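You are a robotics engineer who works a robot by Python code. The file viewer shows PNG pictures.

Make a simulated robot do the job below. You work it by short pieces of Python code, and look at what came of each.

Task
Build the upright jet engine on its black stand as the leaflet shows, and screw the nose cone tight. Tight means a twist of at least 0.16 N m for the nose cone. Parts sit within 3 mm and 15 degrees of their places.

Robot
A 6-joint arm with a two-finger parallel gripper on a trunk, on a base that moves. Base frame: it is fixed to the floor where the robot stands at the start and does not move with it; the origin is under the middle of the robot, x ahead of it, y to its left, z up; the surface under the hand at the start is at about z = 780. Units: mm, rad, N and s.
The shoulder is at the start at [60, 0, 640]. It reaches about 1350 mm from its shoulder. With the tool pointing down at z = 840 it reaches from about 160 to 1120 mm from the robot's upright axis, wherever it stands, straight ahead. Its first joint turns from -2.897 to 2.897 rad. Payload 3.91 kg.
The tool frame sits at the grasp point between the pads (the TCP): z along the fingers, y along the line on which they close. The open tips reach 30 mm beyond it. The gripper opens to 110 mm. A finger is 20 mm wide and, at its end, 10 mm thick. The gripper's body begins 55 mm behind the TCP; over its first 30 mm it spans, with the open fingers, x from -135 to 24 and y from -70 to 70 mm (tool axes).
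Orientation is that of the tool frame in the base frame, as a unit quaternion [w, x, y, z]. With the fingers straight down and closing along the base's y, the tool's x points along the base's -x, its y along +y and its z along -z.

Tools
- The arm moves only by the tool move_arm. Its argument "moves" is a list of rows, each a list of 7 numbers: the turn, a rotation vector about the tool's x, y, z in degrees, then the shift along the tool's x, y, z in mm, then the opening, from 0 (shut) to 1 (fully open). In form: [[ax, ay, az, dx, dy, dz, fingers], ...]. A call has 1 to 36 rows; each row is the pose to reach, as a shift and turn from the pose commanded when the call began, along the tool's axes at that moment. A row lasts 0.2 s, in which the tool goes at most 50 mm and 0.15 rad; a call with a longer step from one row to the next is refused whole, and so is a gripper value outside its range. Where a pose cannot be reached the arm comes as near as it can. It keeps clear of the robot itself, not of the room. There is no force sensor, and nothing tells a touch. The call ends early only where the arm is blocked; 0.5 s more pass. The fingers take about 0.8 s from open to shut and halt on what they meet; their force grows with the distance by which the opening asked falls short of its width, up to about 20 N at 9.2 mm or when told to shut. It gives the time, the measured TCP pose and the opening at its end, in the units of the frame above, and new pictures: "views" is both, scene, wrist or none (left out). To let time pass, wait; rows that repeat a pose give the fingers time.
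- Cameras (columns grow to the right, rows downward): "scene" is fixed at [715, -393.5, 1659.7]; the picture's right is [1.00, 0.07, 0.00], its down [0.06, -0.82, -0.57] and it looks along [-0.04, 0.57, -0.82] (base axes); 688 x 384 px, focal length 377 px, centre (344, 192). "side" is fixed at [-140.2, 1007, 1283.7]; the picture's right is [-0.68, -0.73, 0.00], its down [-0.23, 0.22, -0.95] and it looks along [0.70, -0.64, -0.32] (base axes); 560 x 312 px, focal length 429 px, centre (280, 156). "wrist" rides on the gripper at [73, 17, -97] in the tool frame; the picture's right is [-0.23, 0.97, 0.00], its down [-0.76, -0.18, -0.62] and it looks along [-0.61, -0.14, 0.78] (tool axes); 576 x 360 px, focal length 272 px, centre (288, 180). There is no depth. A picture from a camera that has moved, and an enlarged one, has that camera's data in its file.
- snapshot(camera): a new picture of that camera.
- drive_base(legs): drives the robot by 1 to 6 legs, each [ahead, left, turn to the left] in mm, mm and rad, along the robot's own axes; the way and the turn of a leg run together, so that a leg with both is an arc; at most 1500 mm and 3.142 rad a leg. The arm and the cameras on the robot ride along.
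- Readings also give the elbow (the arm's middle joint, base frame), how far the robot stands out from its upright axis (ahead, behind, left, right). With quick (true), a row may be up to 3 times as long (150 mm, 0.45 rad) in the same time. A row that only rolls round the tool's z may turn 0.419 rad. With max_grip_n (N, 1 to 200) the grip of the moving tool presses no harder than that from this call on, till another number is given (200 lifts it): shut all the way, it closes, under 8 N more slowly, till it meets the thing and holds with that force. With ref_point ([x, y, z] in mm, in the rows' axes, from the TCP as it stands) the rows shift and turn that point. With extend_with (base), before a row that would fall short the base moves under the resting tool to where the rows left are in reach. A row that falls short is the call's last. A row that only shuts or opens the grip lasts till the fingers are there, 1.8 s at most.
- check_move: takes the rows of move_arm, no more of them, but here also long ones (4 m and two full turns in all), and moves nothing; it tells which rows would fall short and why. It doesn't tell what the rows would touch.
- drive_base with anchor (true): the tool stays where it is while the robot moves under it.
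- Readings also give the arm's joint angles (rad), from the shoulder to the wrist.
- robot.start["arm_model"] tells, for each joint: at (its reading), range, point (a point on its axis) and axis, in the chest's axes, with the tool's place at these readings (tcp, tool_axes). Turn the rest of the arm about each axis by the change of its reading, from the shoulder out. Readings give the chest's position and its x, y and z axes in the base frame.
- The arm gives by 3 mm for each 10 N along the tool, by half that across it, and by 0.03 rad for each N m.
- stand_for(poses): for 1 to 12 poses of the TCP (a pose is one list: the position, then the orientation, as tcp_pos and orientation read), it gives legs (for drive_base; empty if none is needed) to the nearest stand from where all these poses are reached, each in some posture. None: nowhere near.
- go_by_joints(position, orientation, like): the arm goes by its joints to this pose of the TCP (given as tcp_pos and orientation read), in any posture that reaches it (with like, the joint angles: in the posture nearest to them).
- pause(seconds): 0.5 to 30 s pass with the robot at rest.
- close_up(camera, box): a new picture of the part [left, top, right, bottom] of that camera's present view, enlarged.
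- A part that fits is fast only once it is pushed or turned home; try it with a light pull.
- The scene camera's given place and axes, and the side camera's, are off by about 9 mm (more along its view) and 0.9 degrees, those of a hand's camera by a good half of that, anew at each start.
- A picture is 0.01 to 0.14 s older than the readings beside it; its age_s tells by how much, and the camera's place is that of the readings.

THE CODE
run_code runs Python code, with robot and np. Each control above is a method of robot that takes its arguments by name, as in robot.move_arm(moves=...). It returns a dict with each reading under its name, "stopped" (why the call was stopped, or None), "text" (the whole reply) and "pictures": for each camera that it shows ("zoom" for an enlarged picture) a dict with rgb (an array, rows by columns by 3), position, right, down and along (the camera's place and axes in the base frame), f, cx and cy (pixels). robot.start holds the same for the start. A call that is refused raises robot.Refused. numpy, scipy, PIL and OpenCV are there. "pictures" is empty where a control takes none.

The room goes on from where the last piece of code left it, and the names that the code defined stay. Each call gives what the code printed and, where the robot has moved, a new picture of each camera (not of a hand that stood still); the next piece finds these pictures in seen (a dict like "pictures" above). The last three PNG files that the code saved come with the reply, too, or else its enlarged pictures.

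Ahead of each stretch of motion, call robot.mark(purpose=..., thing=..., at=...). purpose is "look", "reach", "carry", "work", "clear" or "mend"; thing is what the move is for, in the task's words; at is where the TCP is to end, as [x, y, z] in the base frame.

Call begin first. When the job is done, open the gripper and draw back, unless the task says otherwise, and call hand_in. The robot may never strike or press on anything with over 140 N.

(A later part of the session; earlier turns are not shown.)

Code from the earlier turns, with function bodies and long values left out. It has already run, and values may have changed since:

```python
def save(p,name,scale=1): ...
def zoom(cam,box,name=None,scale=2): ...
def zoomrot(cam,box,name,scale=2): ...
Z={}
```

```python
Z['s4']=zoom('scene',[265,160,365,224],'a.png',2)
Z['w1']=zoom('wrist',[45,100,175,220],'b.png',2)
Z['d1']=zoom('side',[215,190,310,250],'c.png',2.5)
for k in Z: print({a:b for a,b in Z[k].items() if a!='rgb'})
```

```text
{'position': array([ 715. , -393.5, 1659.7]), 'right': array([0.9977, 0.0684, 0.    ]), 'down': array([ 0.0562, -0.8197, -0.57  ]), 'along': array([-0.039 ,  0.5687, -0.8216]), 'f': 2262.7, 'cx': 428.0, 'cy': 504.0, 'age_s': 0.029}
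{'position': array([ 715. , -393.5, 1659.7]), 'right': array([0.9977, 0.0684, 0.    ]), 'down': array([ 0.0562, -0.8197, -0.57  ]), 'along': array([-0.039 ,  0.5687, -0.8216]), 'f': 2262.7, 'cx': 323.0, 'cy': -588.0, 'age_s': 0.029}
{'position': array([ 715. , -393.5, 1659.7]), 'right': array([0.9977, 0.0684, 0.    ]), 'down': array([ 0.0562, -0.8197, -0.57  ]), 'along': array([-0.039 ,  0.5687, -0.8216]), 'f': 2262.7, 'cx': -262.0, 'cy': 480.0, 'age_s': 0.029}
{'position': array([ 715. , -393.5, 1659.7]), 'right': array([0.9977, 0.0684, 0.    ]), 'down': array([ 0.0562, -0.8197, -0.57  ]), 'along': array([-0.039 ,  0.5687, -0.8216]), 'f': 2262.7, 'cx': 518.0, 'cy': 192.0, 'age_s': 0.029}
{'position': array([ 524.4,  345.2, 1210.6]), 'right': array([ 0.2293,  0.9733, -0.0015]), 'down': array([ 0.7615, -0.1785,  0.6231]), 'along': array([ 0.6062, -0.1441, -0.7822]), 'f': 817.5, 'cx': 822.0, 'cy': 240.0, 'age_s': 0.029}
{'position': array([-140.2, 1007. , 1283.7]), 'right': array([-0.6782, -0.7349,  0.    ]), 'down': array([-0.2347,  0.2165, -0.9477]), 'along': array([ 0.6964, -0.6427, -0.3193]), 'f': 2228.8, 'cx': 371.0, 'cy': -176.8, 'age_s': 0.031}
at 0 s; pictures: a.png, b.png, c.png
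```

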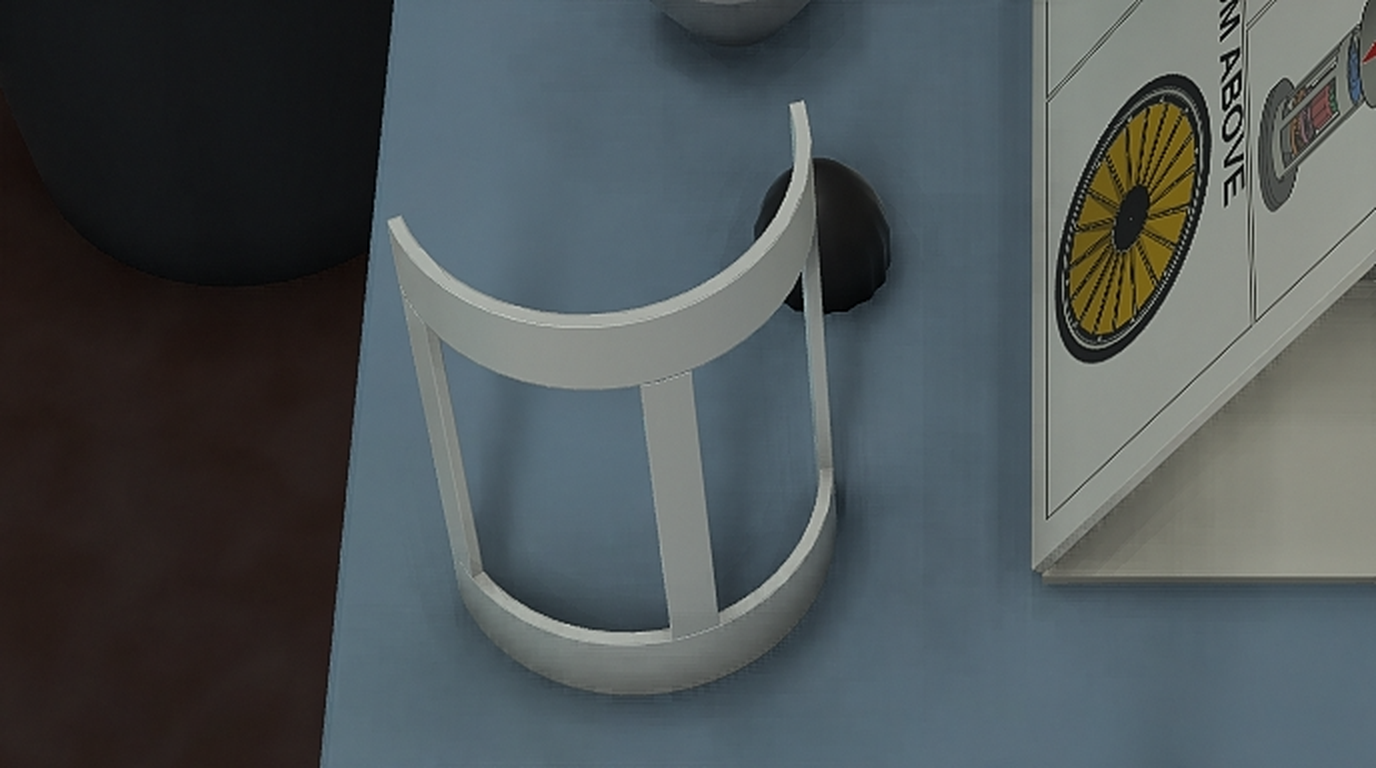

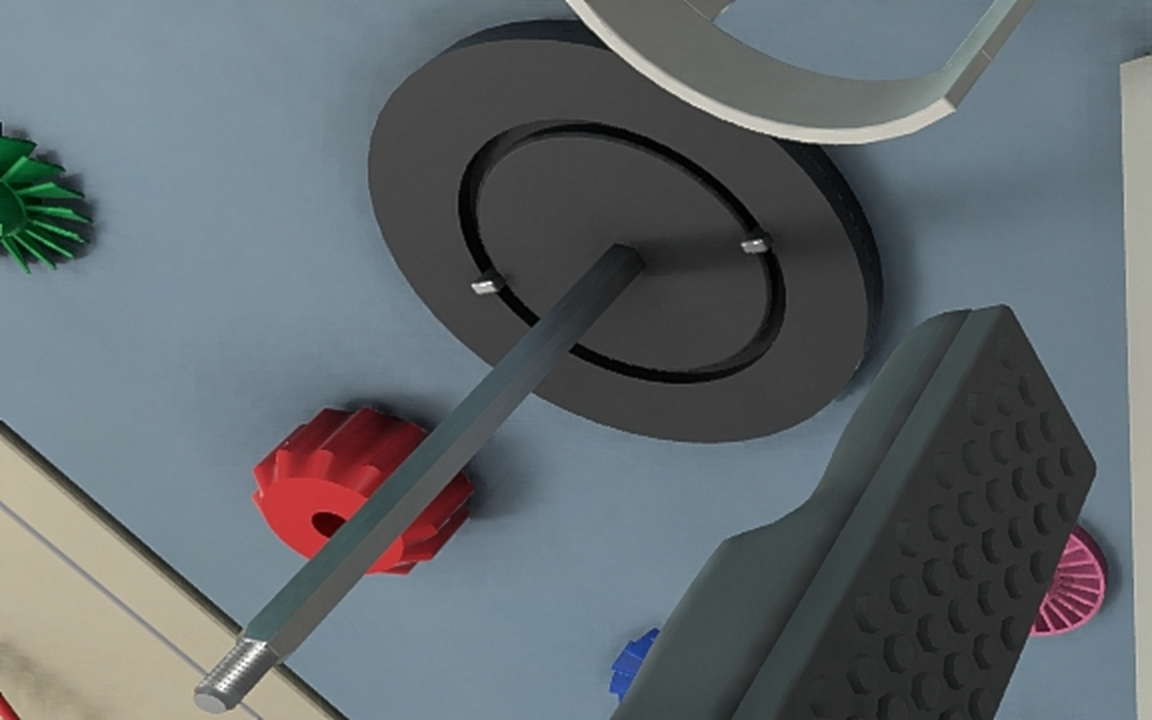

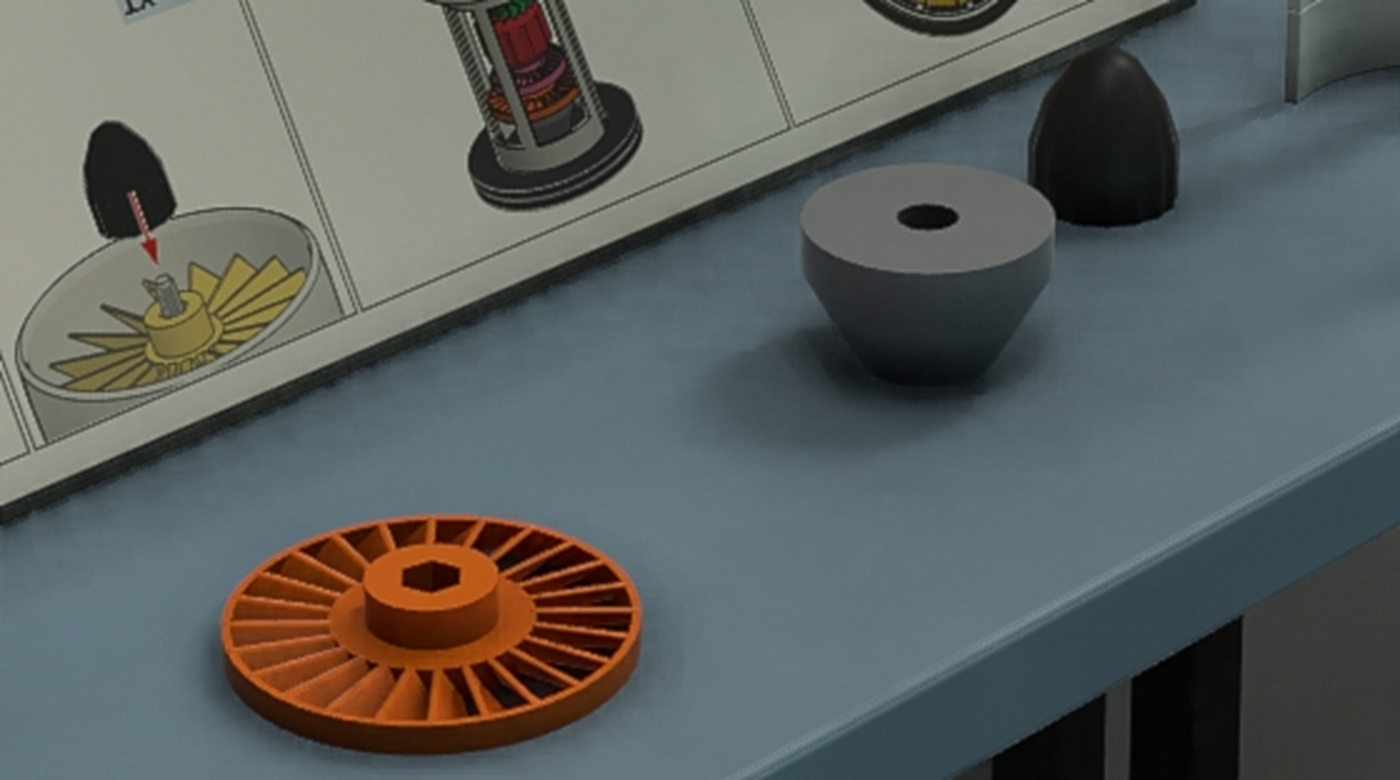

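```python
Z['g1']=zoom('scene',[250,0,400,100],'a.png',2)
Z['g2']=zoom('side',[215,0,335,110],'b.png',2.5)
Z['w0']=robot.snapshot(camera='wrist')['pictures']['wrist']; save(Z['w0'],'c.png',2.4)
for k in ['g1','g2','w0']: print({a:b for a,b in Z[k].items() if a!='rgb'})
print(robot.start['tcp_pos'],robot.start['orientation'])
```

```text
{'position': array([ 715. , -393.5, 1659.7]), 'right': array([0.9977, 0.0684, 0.    ]), 'down': array([ 0.0562, -0.8197, -0.57  ]), 'along': array([-0.039 ,  0.5687, -0.8216]), 'f': 1448.1, 'cx': 417.0, 'cy': 737.3, 'age_s': 0.029}
{'position': array([-140.2, 1007. , 1283.7]), 'right': array([-0.6782, -0.7349,  0.    ]), 'down': array([-0.2347,  0.2165, -0.9477]), 'along': array([ 0.6964, -0.6427, -0.3193]), 'f': 1215.7, 'cx': 294.2, 'cy': 442.5, 'age_s': 0.031}
{'position': array([ 524.4,  345.2, 1210.6]), 'right': array([ 0.2293,  0.9733, -0.0015]), 'down': array([ 0.7615, -0.1785,  0.6231]), 'along': array([ 0.6062, -0.1441, -0.7822]), 'f': 272.5, 'cx': 288.0, 'cy': 180.0, 'age_s': 0.029}
[596.1, 327.6, 1113.0] [-0.001, 0.001, 1.0, -0.001]
at 0 s; pictures: a.png, b.png, c.png
```

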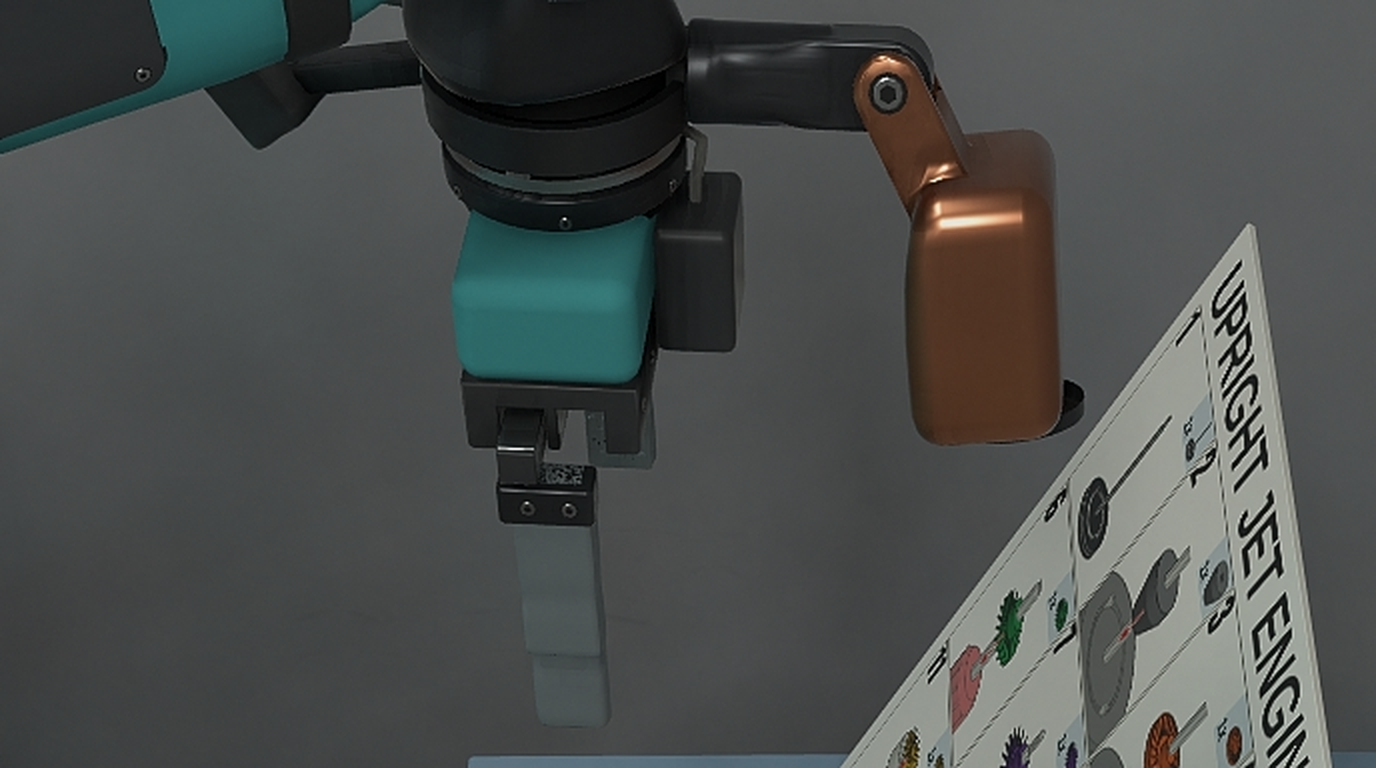

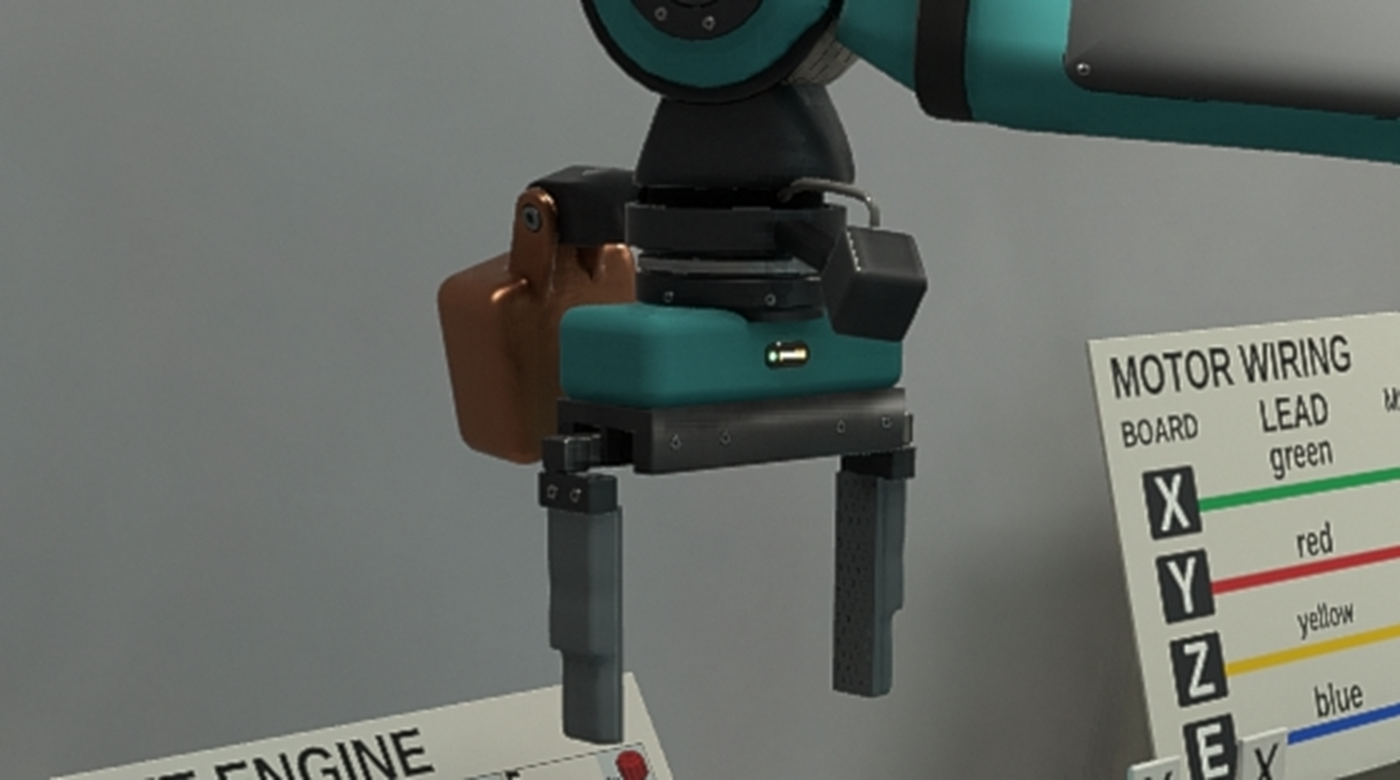

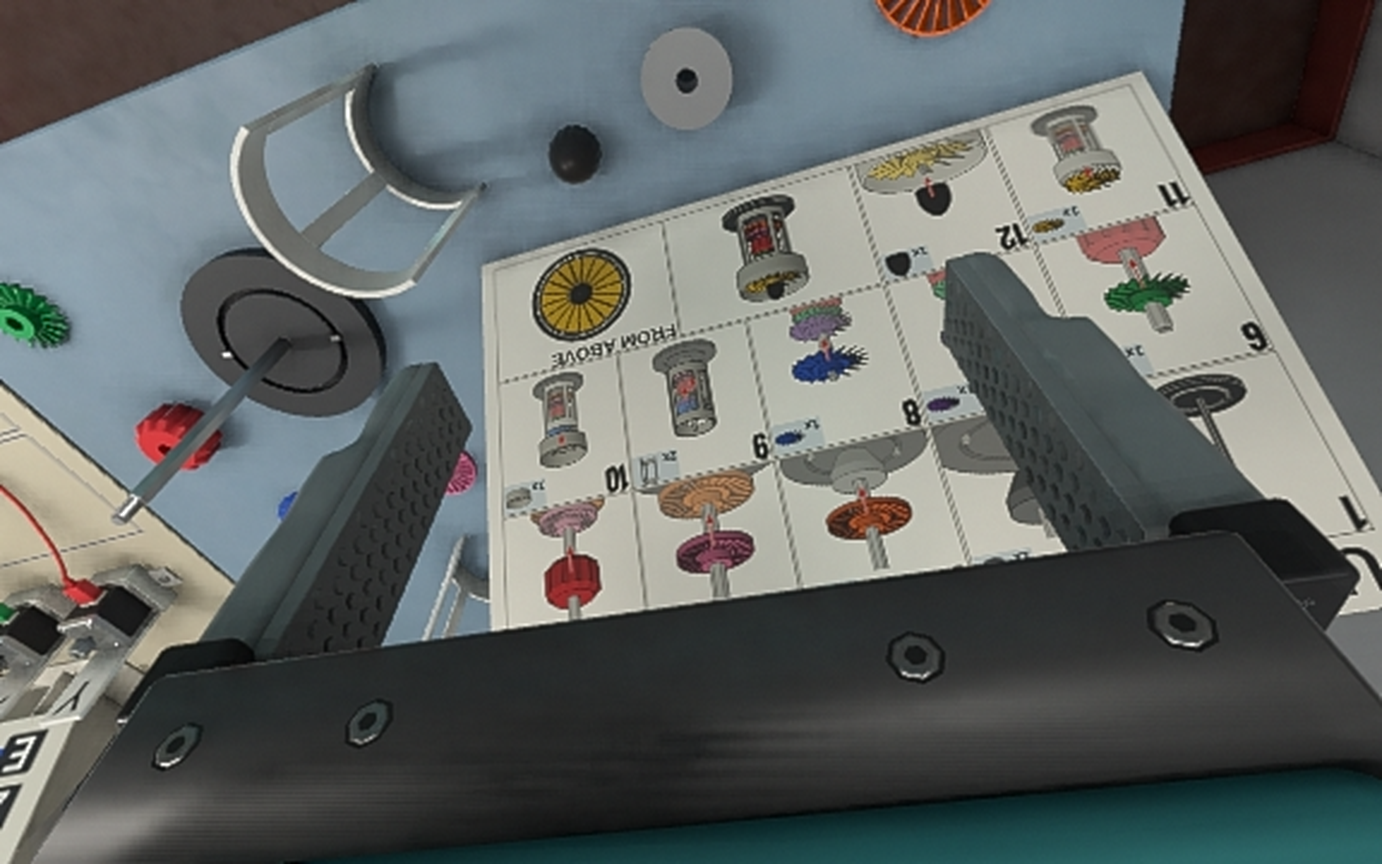

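```python
import cv2, pickle
from scipy.spatial.transform import Rotation as Rot
from scipy.optimize import least_squares
from scipy import ndimage as ndi
np.set_printoptions(precision=2,suppress=True,linewidth=160)
def camR(p):
    M=np.array([p['right'],p['down'],p['along']],float).T
    U,_,V=np.linalg.svd(M); return U@V
def ray0(p,u,v):
    d=camR(p)@np.array([(u-p['cx'])/p['f'],(v-p['cy'])/p['f'],1.]); return np.array(p['position'],float),d/np.linalg.norm(d)
def tri(rays):
    A=np.zeros((3,3));b=np.zeros(3)
    for o,d in rays:
        M=np.eye(3)-np.outer(d,d);A+=M;b+=M@o
    X=np.linalg.solve(A,b); return X,[np.linalg.norm(np.cross(X-o,d)) for o,d in rays]
def onz(r,z):
    o,d=r; return o+d*(z-o[2])/d[2]
Z['s5']=zoom('scene',[291,220,405,284])
Z['s6']=zoom('scene',[400,183,514,247])
Z['s7']=zoom('scene',[400,212,514,276])
Z['s8']=zoom('scene',[370,272,484,336])
Z['s9']=zoom('scene',[291,230,405,294])
Z['d2']=zoom('side',[290,100,383,152])
Z['d3']=zoom('side',[300,142,393,194])
Z['d4']=zoom('side',[270,165,363,217])
Z['w2']=zoom('wrist',[220,0,316,60])
Z['w3']=zoom('wrist',[225,25,321,85])
Z['w4']=zoom('wrist',[85,15,213,130])
save(Z['d3'],'a.png',2.5);save(Z['d2'],'b.png',2.5);save(Z['w4'],'c.png',2)
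```

```text
at 0 s; pictures: a.png, b.png, c.png
```

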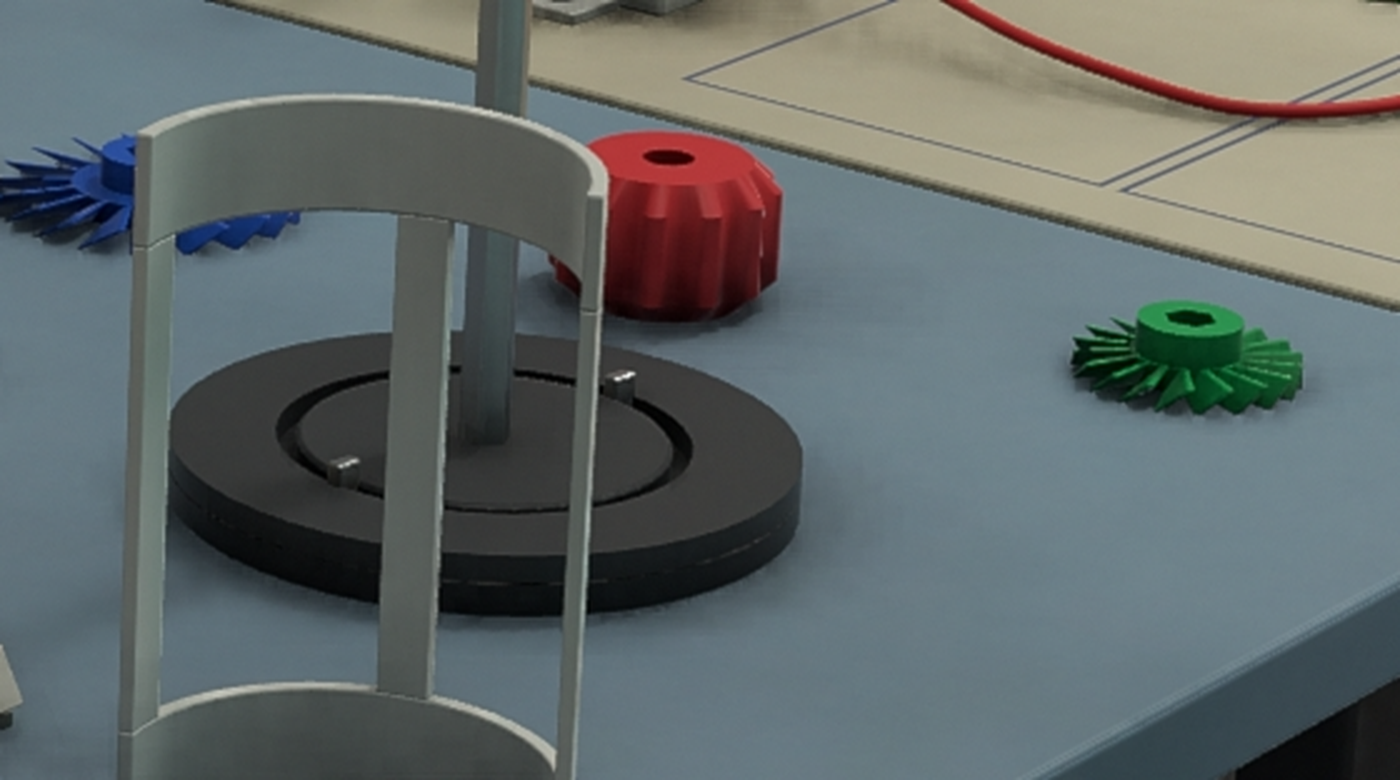

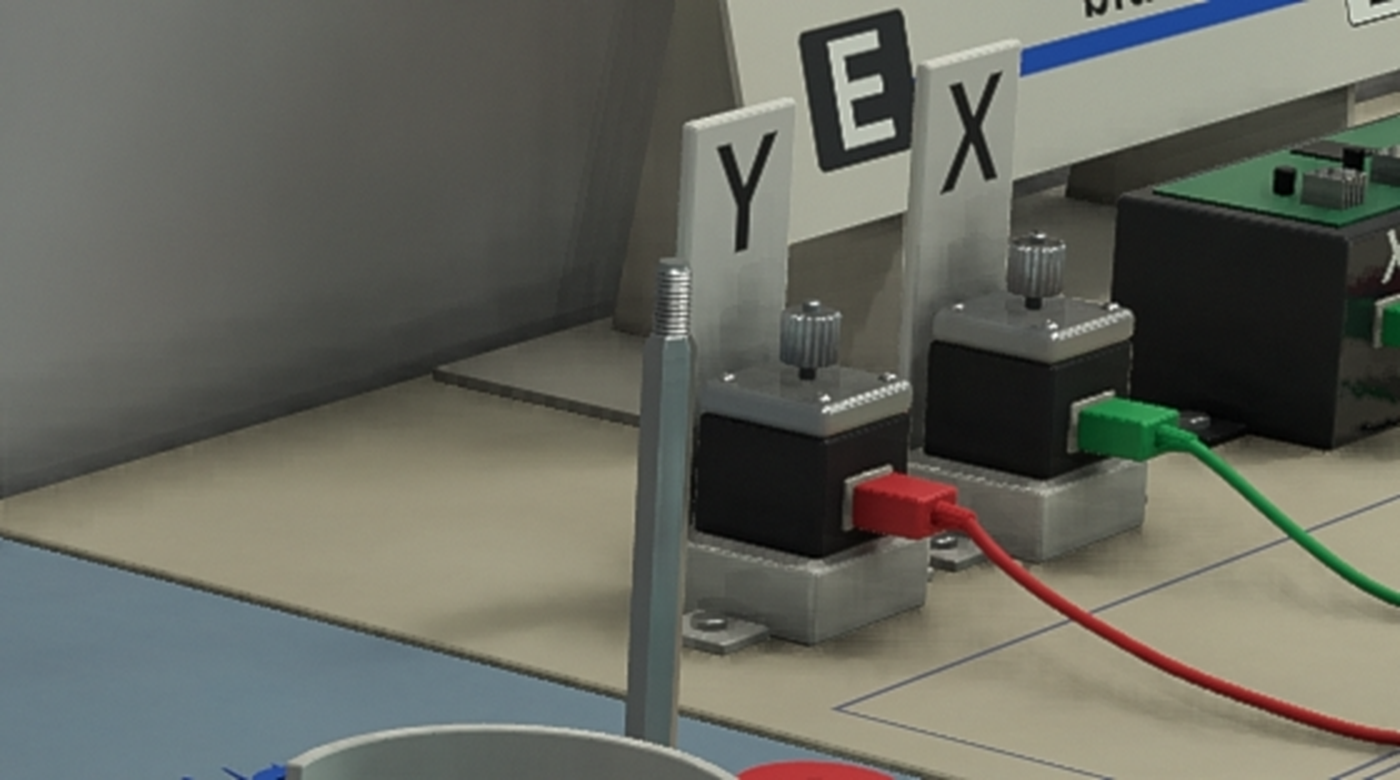

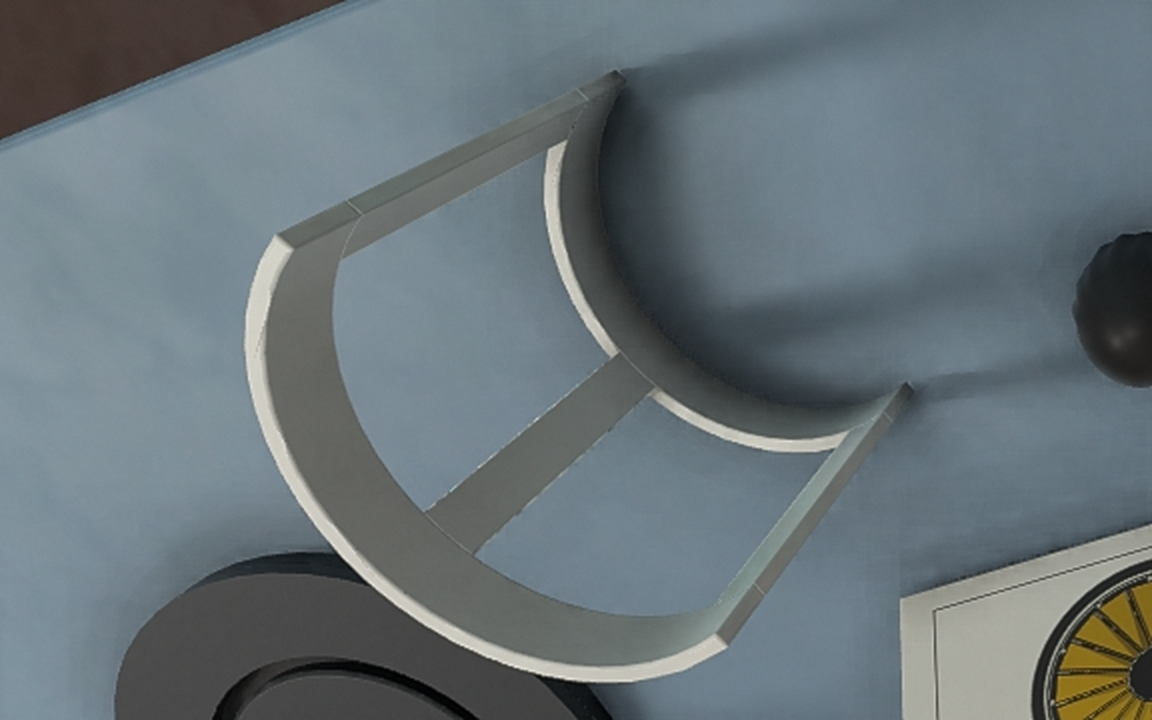

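```python
Z['w5']=zoom('wrist',[0,105,96,165])
Z['w6']=zoom('wrist',[225,5,321,85])
save(Z['s5'],'a.png',2);save(Z['w5'],'b.png',2);save(Z['w6'],'c.png',2)
def R0(k,U,V,s): return ray0(Z[k],(U+.5)/s,(V+.5)/s)
print('red',tri([R0('s2',970,319,2),R0('d3',668,157,2.5),R0('w1',331,526,2)]))
print('green',tri([R0('s2',319,570,2),R0('d3',1190,318,2.5)]))
print('grey',tri([R0('s1',550,547,2),R0('d1',928,217,2.5)]))
print('orange',tri([R0('s1',518,170,2),R0('d1',431,577,2.5)]))
print('tip',tri([R0('d2',674,262,2.5),R0('w1',210,702,2)]))
for n,k,U,V,z in [('purple','s3',537,87,798),('yellow','s3',826,527,805)]:
    print(n,onz(R0(k,U,V,2),z))
```

```text
red (array([ 758.66, -138.21,  812.27]), [np.float64(1.4552308205426392), np.float64(4.672816486977286), np.float64(3.4028573391286483)])
green (array([ 643.82, -184.87,  790.49]), [np.float64(3.9712921818389995), np.float64(3.971292181839121)])
grey (array([591.63, 328.9 , 809.72]), [np.float64(1.9601952767240218), np.float64(1.9601952767240203)])
orange (array([566.54, 472.71, 794.24]), [np.float64(1.8076969391746145), np.float64(1.807696939174891)])
tip (array([698.48,  -0.91, 972.95]), [np.float64(1.963088962863973), np.float64(1.9630889628639885)])
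purple [938.   505.79 798.  ]
yellow [997.28 350.12 805.  ]
at 0 s; pictures: a.png, b.png, c.png
```

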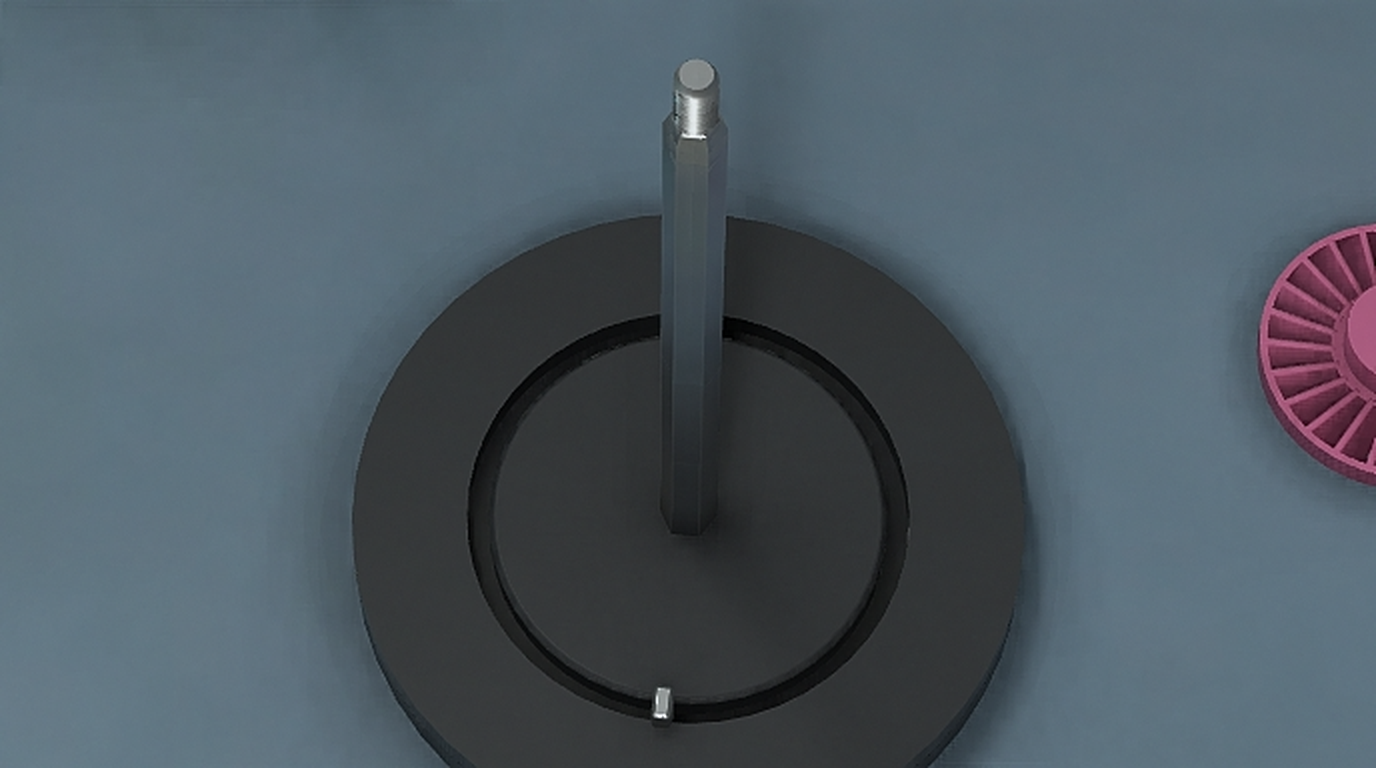

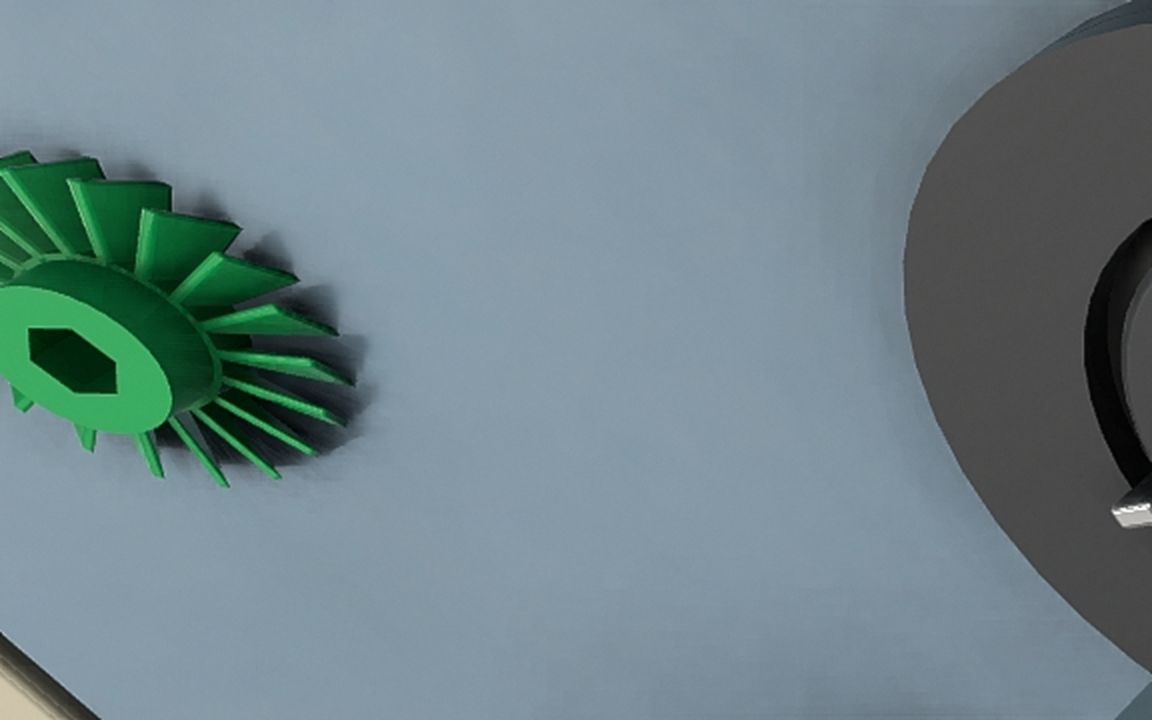

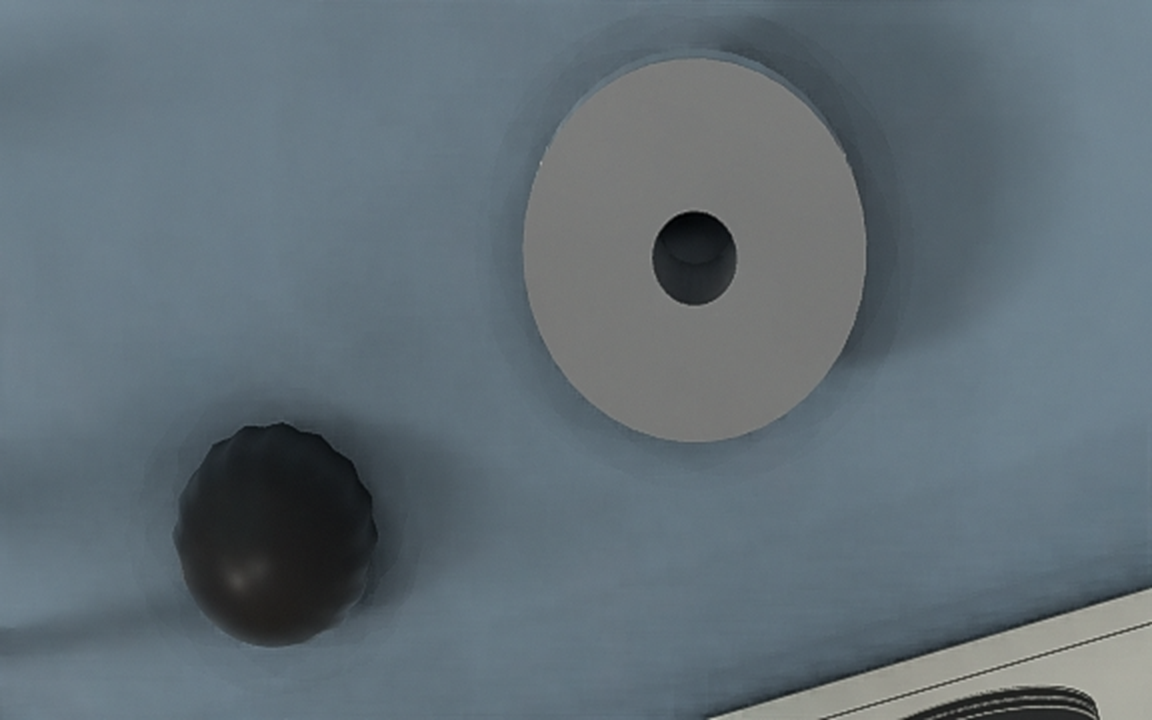

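```python
Z['w7']=zoom('wrist',[130,140,226,200])
Z['w8']=zoom('wrist',[370,95,466,155])
Z['d5']=zoom('side',[232,58,325,110])
save(Z['w7'],'a.png',2);save(Z['w8'],'b.png',2);save(Z['d5'],'c.png',2.5)
```

```text
at 0 s; pictures: a.png, b.png, c.png
```

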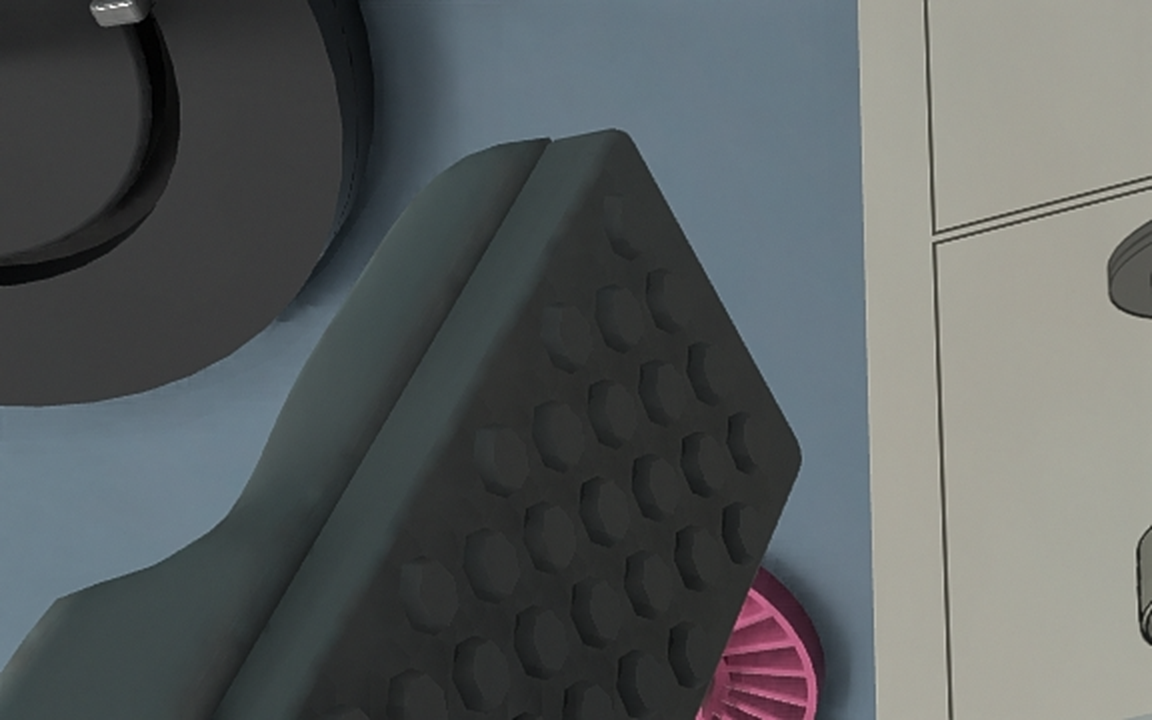

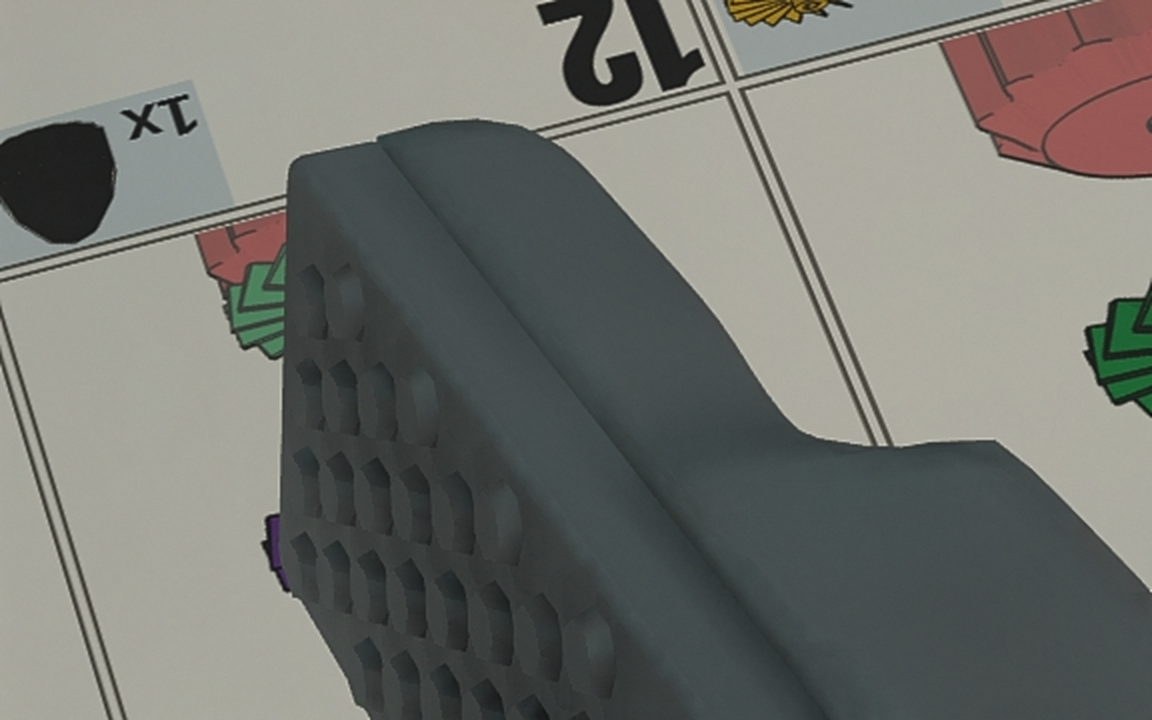

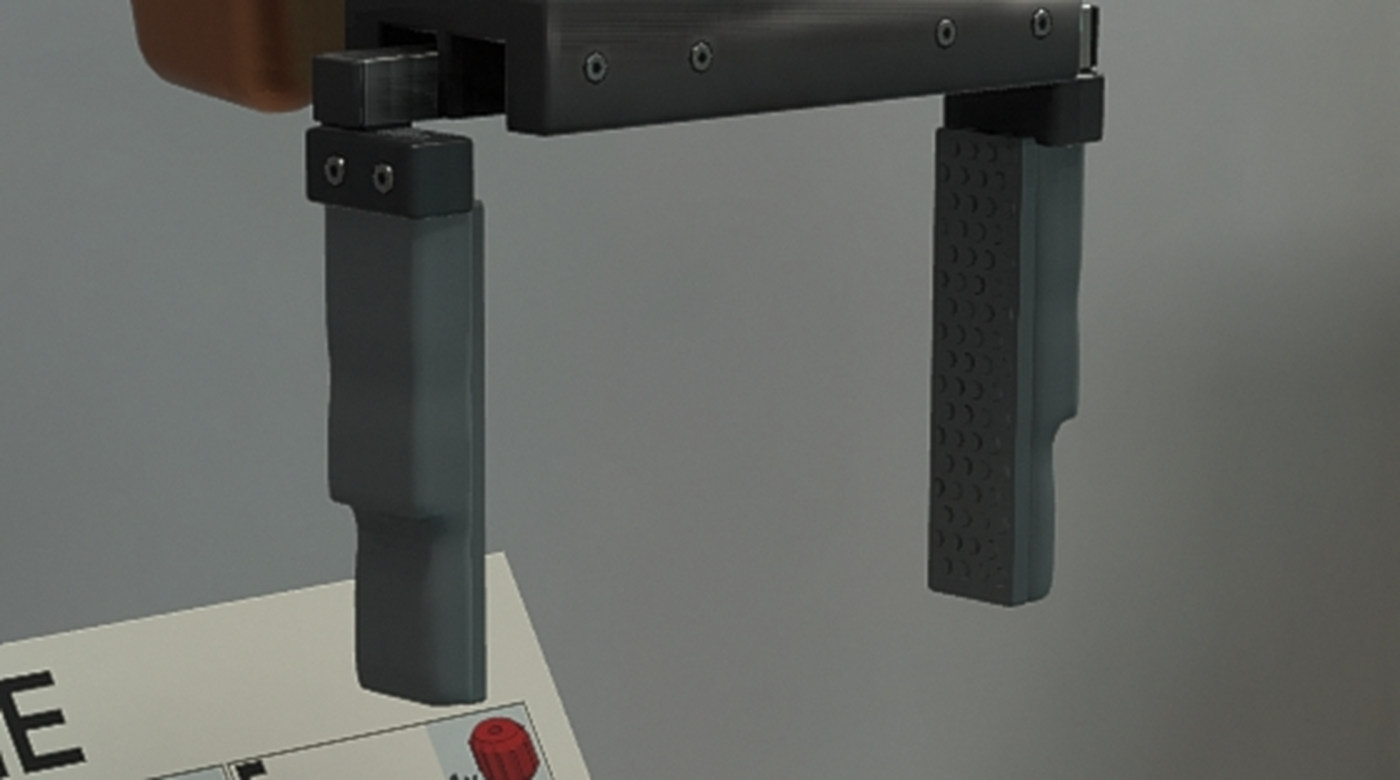

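```python
def q2R(q): return Rot.from_quat([q[1],q[2],q[3],q[0]]).as_matrix()
Rt0=q2R(robot.start['orientation']); pt0=np.array(robot.start['tcp_pos'],float)
Rtc=Rt0.T@camR(Z['w0']); ptc=Rt0.T@(Z['w0']['position']-pt0)
print(Rtc,ptc)
def camname(p):
    pos=np.array(p['position'])
    if np.linalg.norm(pos-[715,-393.5,1659.7])<1: return 'scene'
    if np.linalg.norm(pos-[-140.2,1007,1283.7])<1: return 'side'
    return 'wrist'
CAL={'scene':np.zeros(6),'side':np.zeros(6),'wrist':np.zeros(6)}
def campose(p,cal=None):
    d=(cal or CAL)[camname(p)]
    if '_R' not in p: p['_R']=camR(p)
    R=p['_R']
    return R@Rot.from_rotvec(d[3:]).as_matrix(), np.array(p['position'],float)+R@d[:3]
def proj(p,X,cal=None):
    R,o=campose(p,cal); c=(np.asarray(X,float)-o)@R
    return np.stack([p['cx']+p['f']*c[...,0]/c[...,2],p['cy']+p['f']*c[...,1]/c[...,2]],-1)
def ray(p,u,v):
    R,o=campose(p); d=R@np.array([(u-p['cx'])/p['f'],(v-p['cy'])/p['f'],1.]); return o,d/np.linalg.norm(d)
def RR(k,U,V,s=2): return ray(Z[k],(U+.5)/s,(V+.5)/s)
def toolpose(p):
    R=camR(p)@Rtc.T; return R,np.array(p['position'])-R@ptc
OBS=[] # name,key,U,V,scale,sigma(px in shown picture)
def ob(n,*L):
    for l in L: OBS.append((n,)+tuple(l))
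ob('red',('s2',970,319,2,1.5),('d3',668,157,2.5,1.5),('w1',331,526,2,3))
ob('green',('s2',319,570,2,1.5),('d3',1190,318,2.5,1.5),('w5',73,361,2,2))
ob('grey',('s1',550,547,2,1.5),('d1',928,217,2.5,1.5),('w6',694.5,258,2,2))
ob('orange',('s1',518,170,2,1.5),('d1',431,577,2.5,1.5))
ob('tip',('d2',674,262,2.5,2),('w1',210,702,2,1.5),('s5',696,74,2,1.5))
ob('foot',('d3',485,438,2.5,3),('w1',627,260,2,3),('s5',688.5,514,2,3))
ob('key1',('d3',622,375,2.5,2),('w1',484,287,2,2),('s5',662,701,2,2))
ob('key2',('d3',345,462,2.5,2),('w1',754,245,2,2))
ob('A1',('s4',395,217.5,2,2),('d3',595,195,2.5,2),('w4',285,242,2,2))
ob('A2',('s4',797.5,102,2,2),('d3',143,134,2.5,2),('w4',722.5,639.5,2,2))
ob('A1b',('s4',407,291,2,4),('d3',591,312,2.5,2),('w4',354,208,2,2))
ob('A2b',('d3',141,247,2.5,2),('w4',759,590,2,2))
ob('L1',('d5',524,703,2.5,2),('s3',202,417,2,2))
ob('L2',('w4',934,610,2,2),('s4',1046,519,2,2))
ob('L3',('w7',934,234,2,3),('s4',1251,322,2,3))
TOBS=[((10,-55,30),'w7',628,126,2,6),((-10,-55,30),'w7',805,457,2,6),((10,55,30),'w8',289,158,2,6),((-10,55,30),'w8',280,570,2,12),
((-10,-55,30),'d5',927,590,2.5,3),((10,-55,30),'d5',1013,607,2.5,3),((10,55,30),'d5',487,701,2.5,3),
((0,-65,30),'g1',572,727,2,3),((0,55,30),'g1',621,468,2,3)]
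TOBS=[(np.array(t[0],float),Rt0,pt0)+t[1:] for t in TOBS]
PTS={}
def solveBA(extra=None,verbose=True):
    global CAL
    names=sorted({o[0] for o in OBS})
    for n in names:
        if n not in PTS: PTS[n]=tri([RR(*o[1:5]) for o in OBS if o[0]==n])[0]
    x0=np.concatenate([CAL['scene'],CAL['side'],CAL['wrist']]+[PTS[n] for n in names])
    def un(x): return {'scene':x[:6],'side':x[6:12],'wrist':x[12:18]},{n:x[18+3*i:21+3*i] for i,n in enumerate(names)}
    def res(x):
        cal,P=un(x); r=[]
        for n,k,U,V,s,sg in OBS: r+=list((proj(Z[k],P[n],cal)*s-.5-[U,V])/sg)
        for t,R,p,k,U,V,s,sg in TOBS: r+=list((proj(Z[k],p+R@t,cal)*s-.5-[U,V])/sg)
        for c,a,b in [('scene',6,.01),('side',6,.01),('wrist',3,.006)]: r+=list(cal[c][:3]/a)+list(cal[c][3:]/b)
        if extra: r+=list(extra(P))
        return np.array(r)
    s=least_squares(res,x0,x_scale=np.r_[np.tile([1,1,1,.002,.002,.002],3),np.ones(3*len(names))],loss='soft_l1',f_scale=2)
    CAL,P=un(s.x); PTS.update(P)
    if verbose:
        for c in CAL: print(c,CAL[c][:3],np.degrees(CAL[c][3:]))
        for n in names: print(n,PTS[n])
        r=res(s.x); print('rms',np.sqrt(np.mean(r**2))); print(r[:2*len(OBS)+2*len(TOBS)].reshape(-1,2).T.round(1))
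def ex1(P): return [*((P['tip']-P['foot'])[:2]/.4),(P['key1'][2]-P['key2'][2])/.3,(P['A1'][2]-P['A2'][2])/.3,(P['A1b'][2]-P['A2b'][2])/.3,(P['L2'][0]-P['L2'][0])]
solveBA(ex1)
```

```text
[[-0.23 -0.76 -0.61]
 [ 0.97 -0.18 -0.14]
 [-0.   -0.62  0.78]] [ 71.93  17.26 -97.49]
scene [ 2.05 -0.42 22.55] [ 0.11 -0.08 -0.05]
side [ 0.72 -4.16  7.18] [-0.23  0.06 -0.46]
wrist [-0.86 -4.34  1.22] [-0.11  0.45 -0.53]
A1 [550.55 151.69 920.89]
A1b [550.63 151.   898.61]
A2 [627.5  186.6  920.85]
A2b [627.72 186.03 898.71]
L1 [ 809.58  182.48 1018.51]
L2 [679.21 173.09 792.22]
L3 [722.   176.35 867.45]
foot [698.72   0.86 794.33]
green [ 642.61 -177.52  794.6 ]
grey [592.29 326.59 810.46]
key1 [696.17 -41.48 799.21]
key2 [700.61  43.37 799.21]
orange [567.57 469.05 794.24]
red [ 757.01 -130.7   814.62]
tip [698.64   1.06 971.72]
rms 0.5830752359476291
[[ 0.1  0.4  0.7  0.2  0.4  0.2 -0.1  0.3  0.7  0.2  0.2  0.  -0.2  0.1 -0.4 -0.2 -0.1 -0.4 -0.1 -0.3  0.   0.  -0.  -0.4 -0.2 -0.2  0.2  0.1  0.2 -0.6 -0.9
  -0.  -0.1 -0.1 -0.1 -0.   0.   0.1 -0.2 -0.1  1.6 -0.7 -0.4 -0.8 -0.5  1.5  0.3 -0.2]
 [-0.  -0.1  0.2 -0.  -0.2 -0.1  0.6 -0.3  0.  -0.2  0.1  0.4  0.3  0.2  0.1 -0.5 -0.6 -0.1 -0.   0.2 -0.   0.   0.1  0.2 -0.1 -0.2  0.1  0.3 -1.1  0.3  0.1
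   0.5  0.2 -0.1  0.1 -0.  -0.   0.1  0.1 -1.2  0.8 -0.5  0.5 -0.7 -0.3 -0.2  0.1 -0. ]]
at 0 s; pictures: none, as the robot has not moved
```

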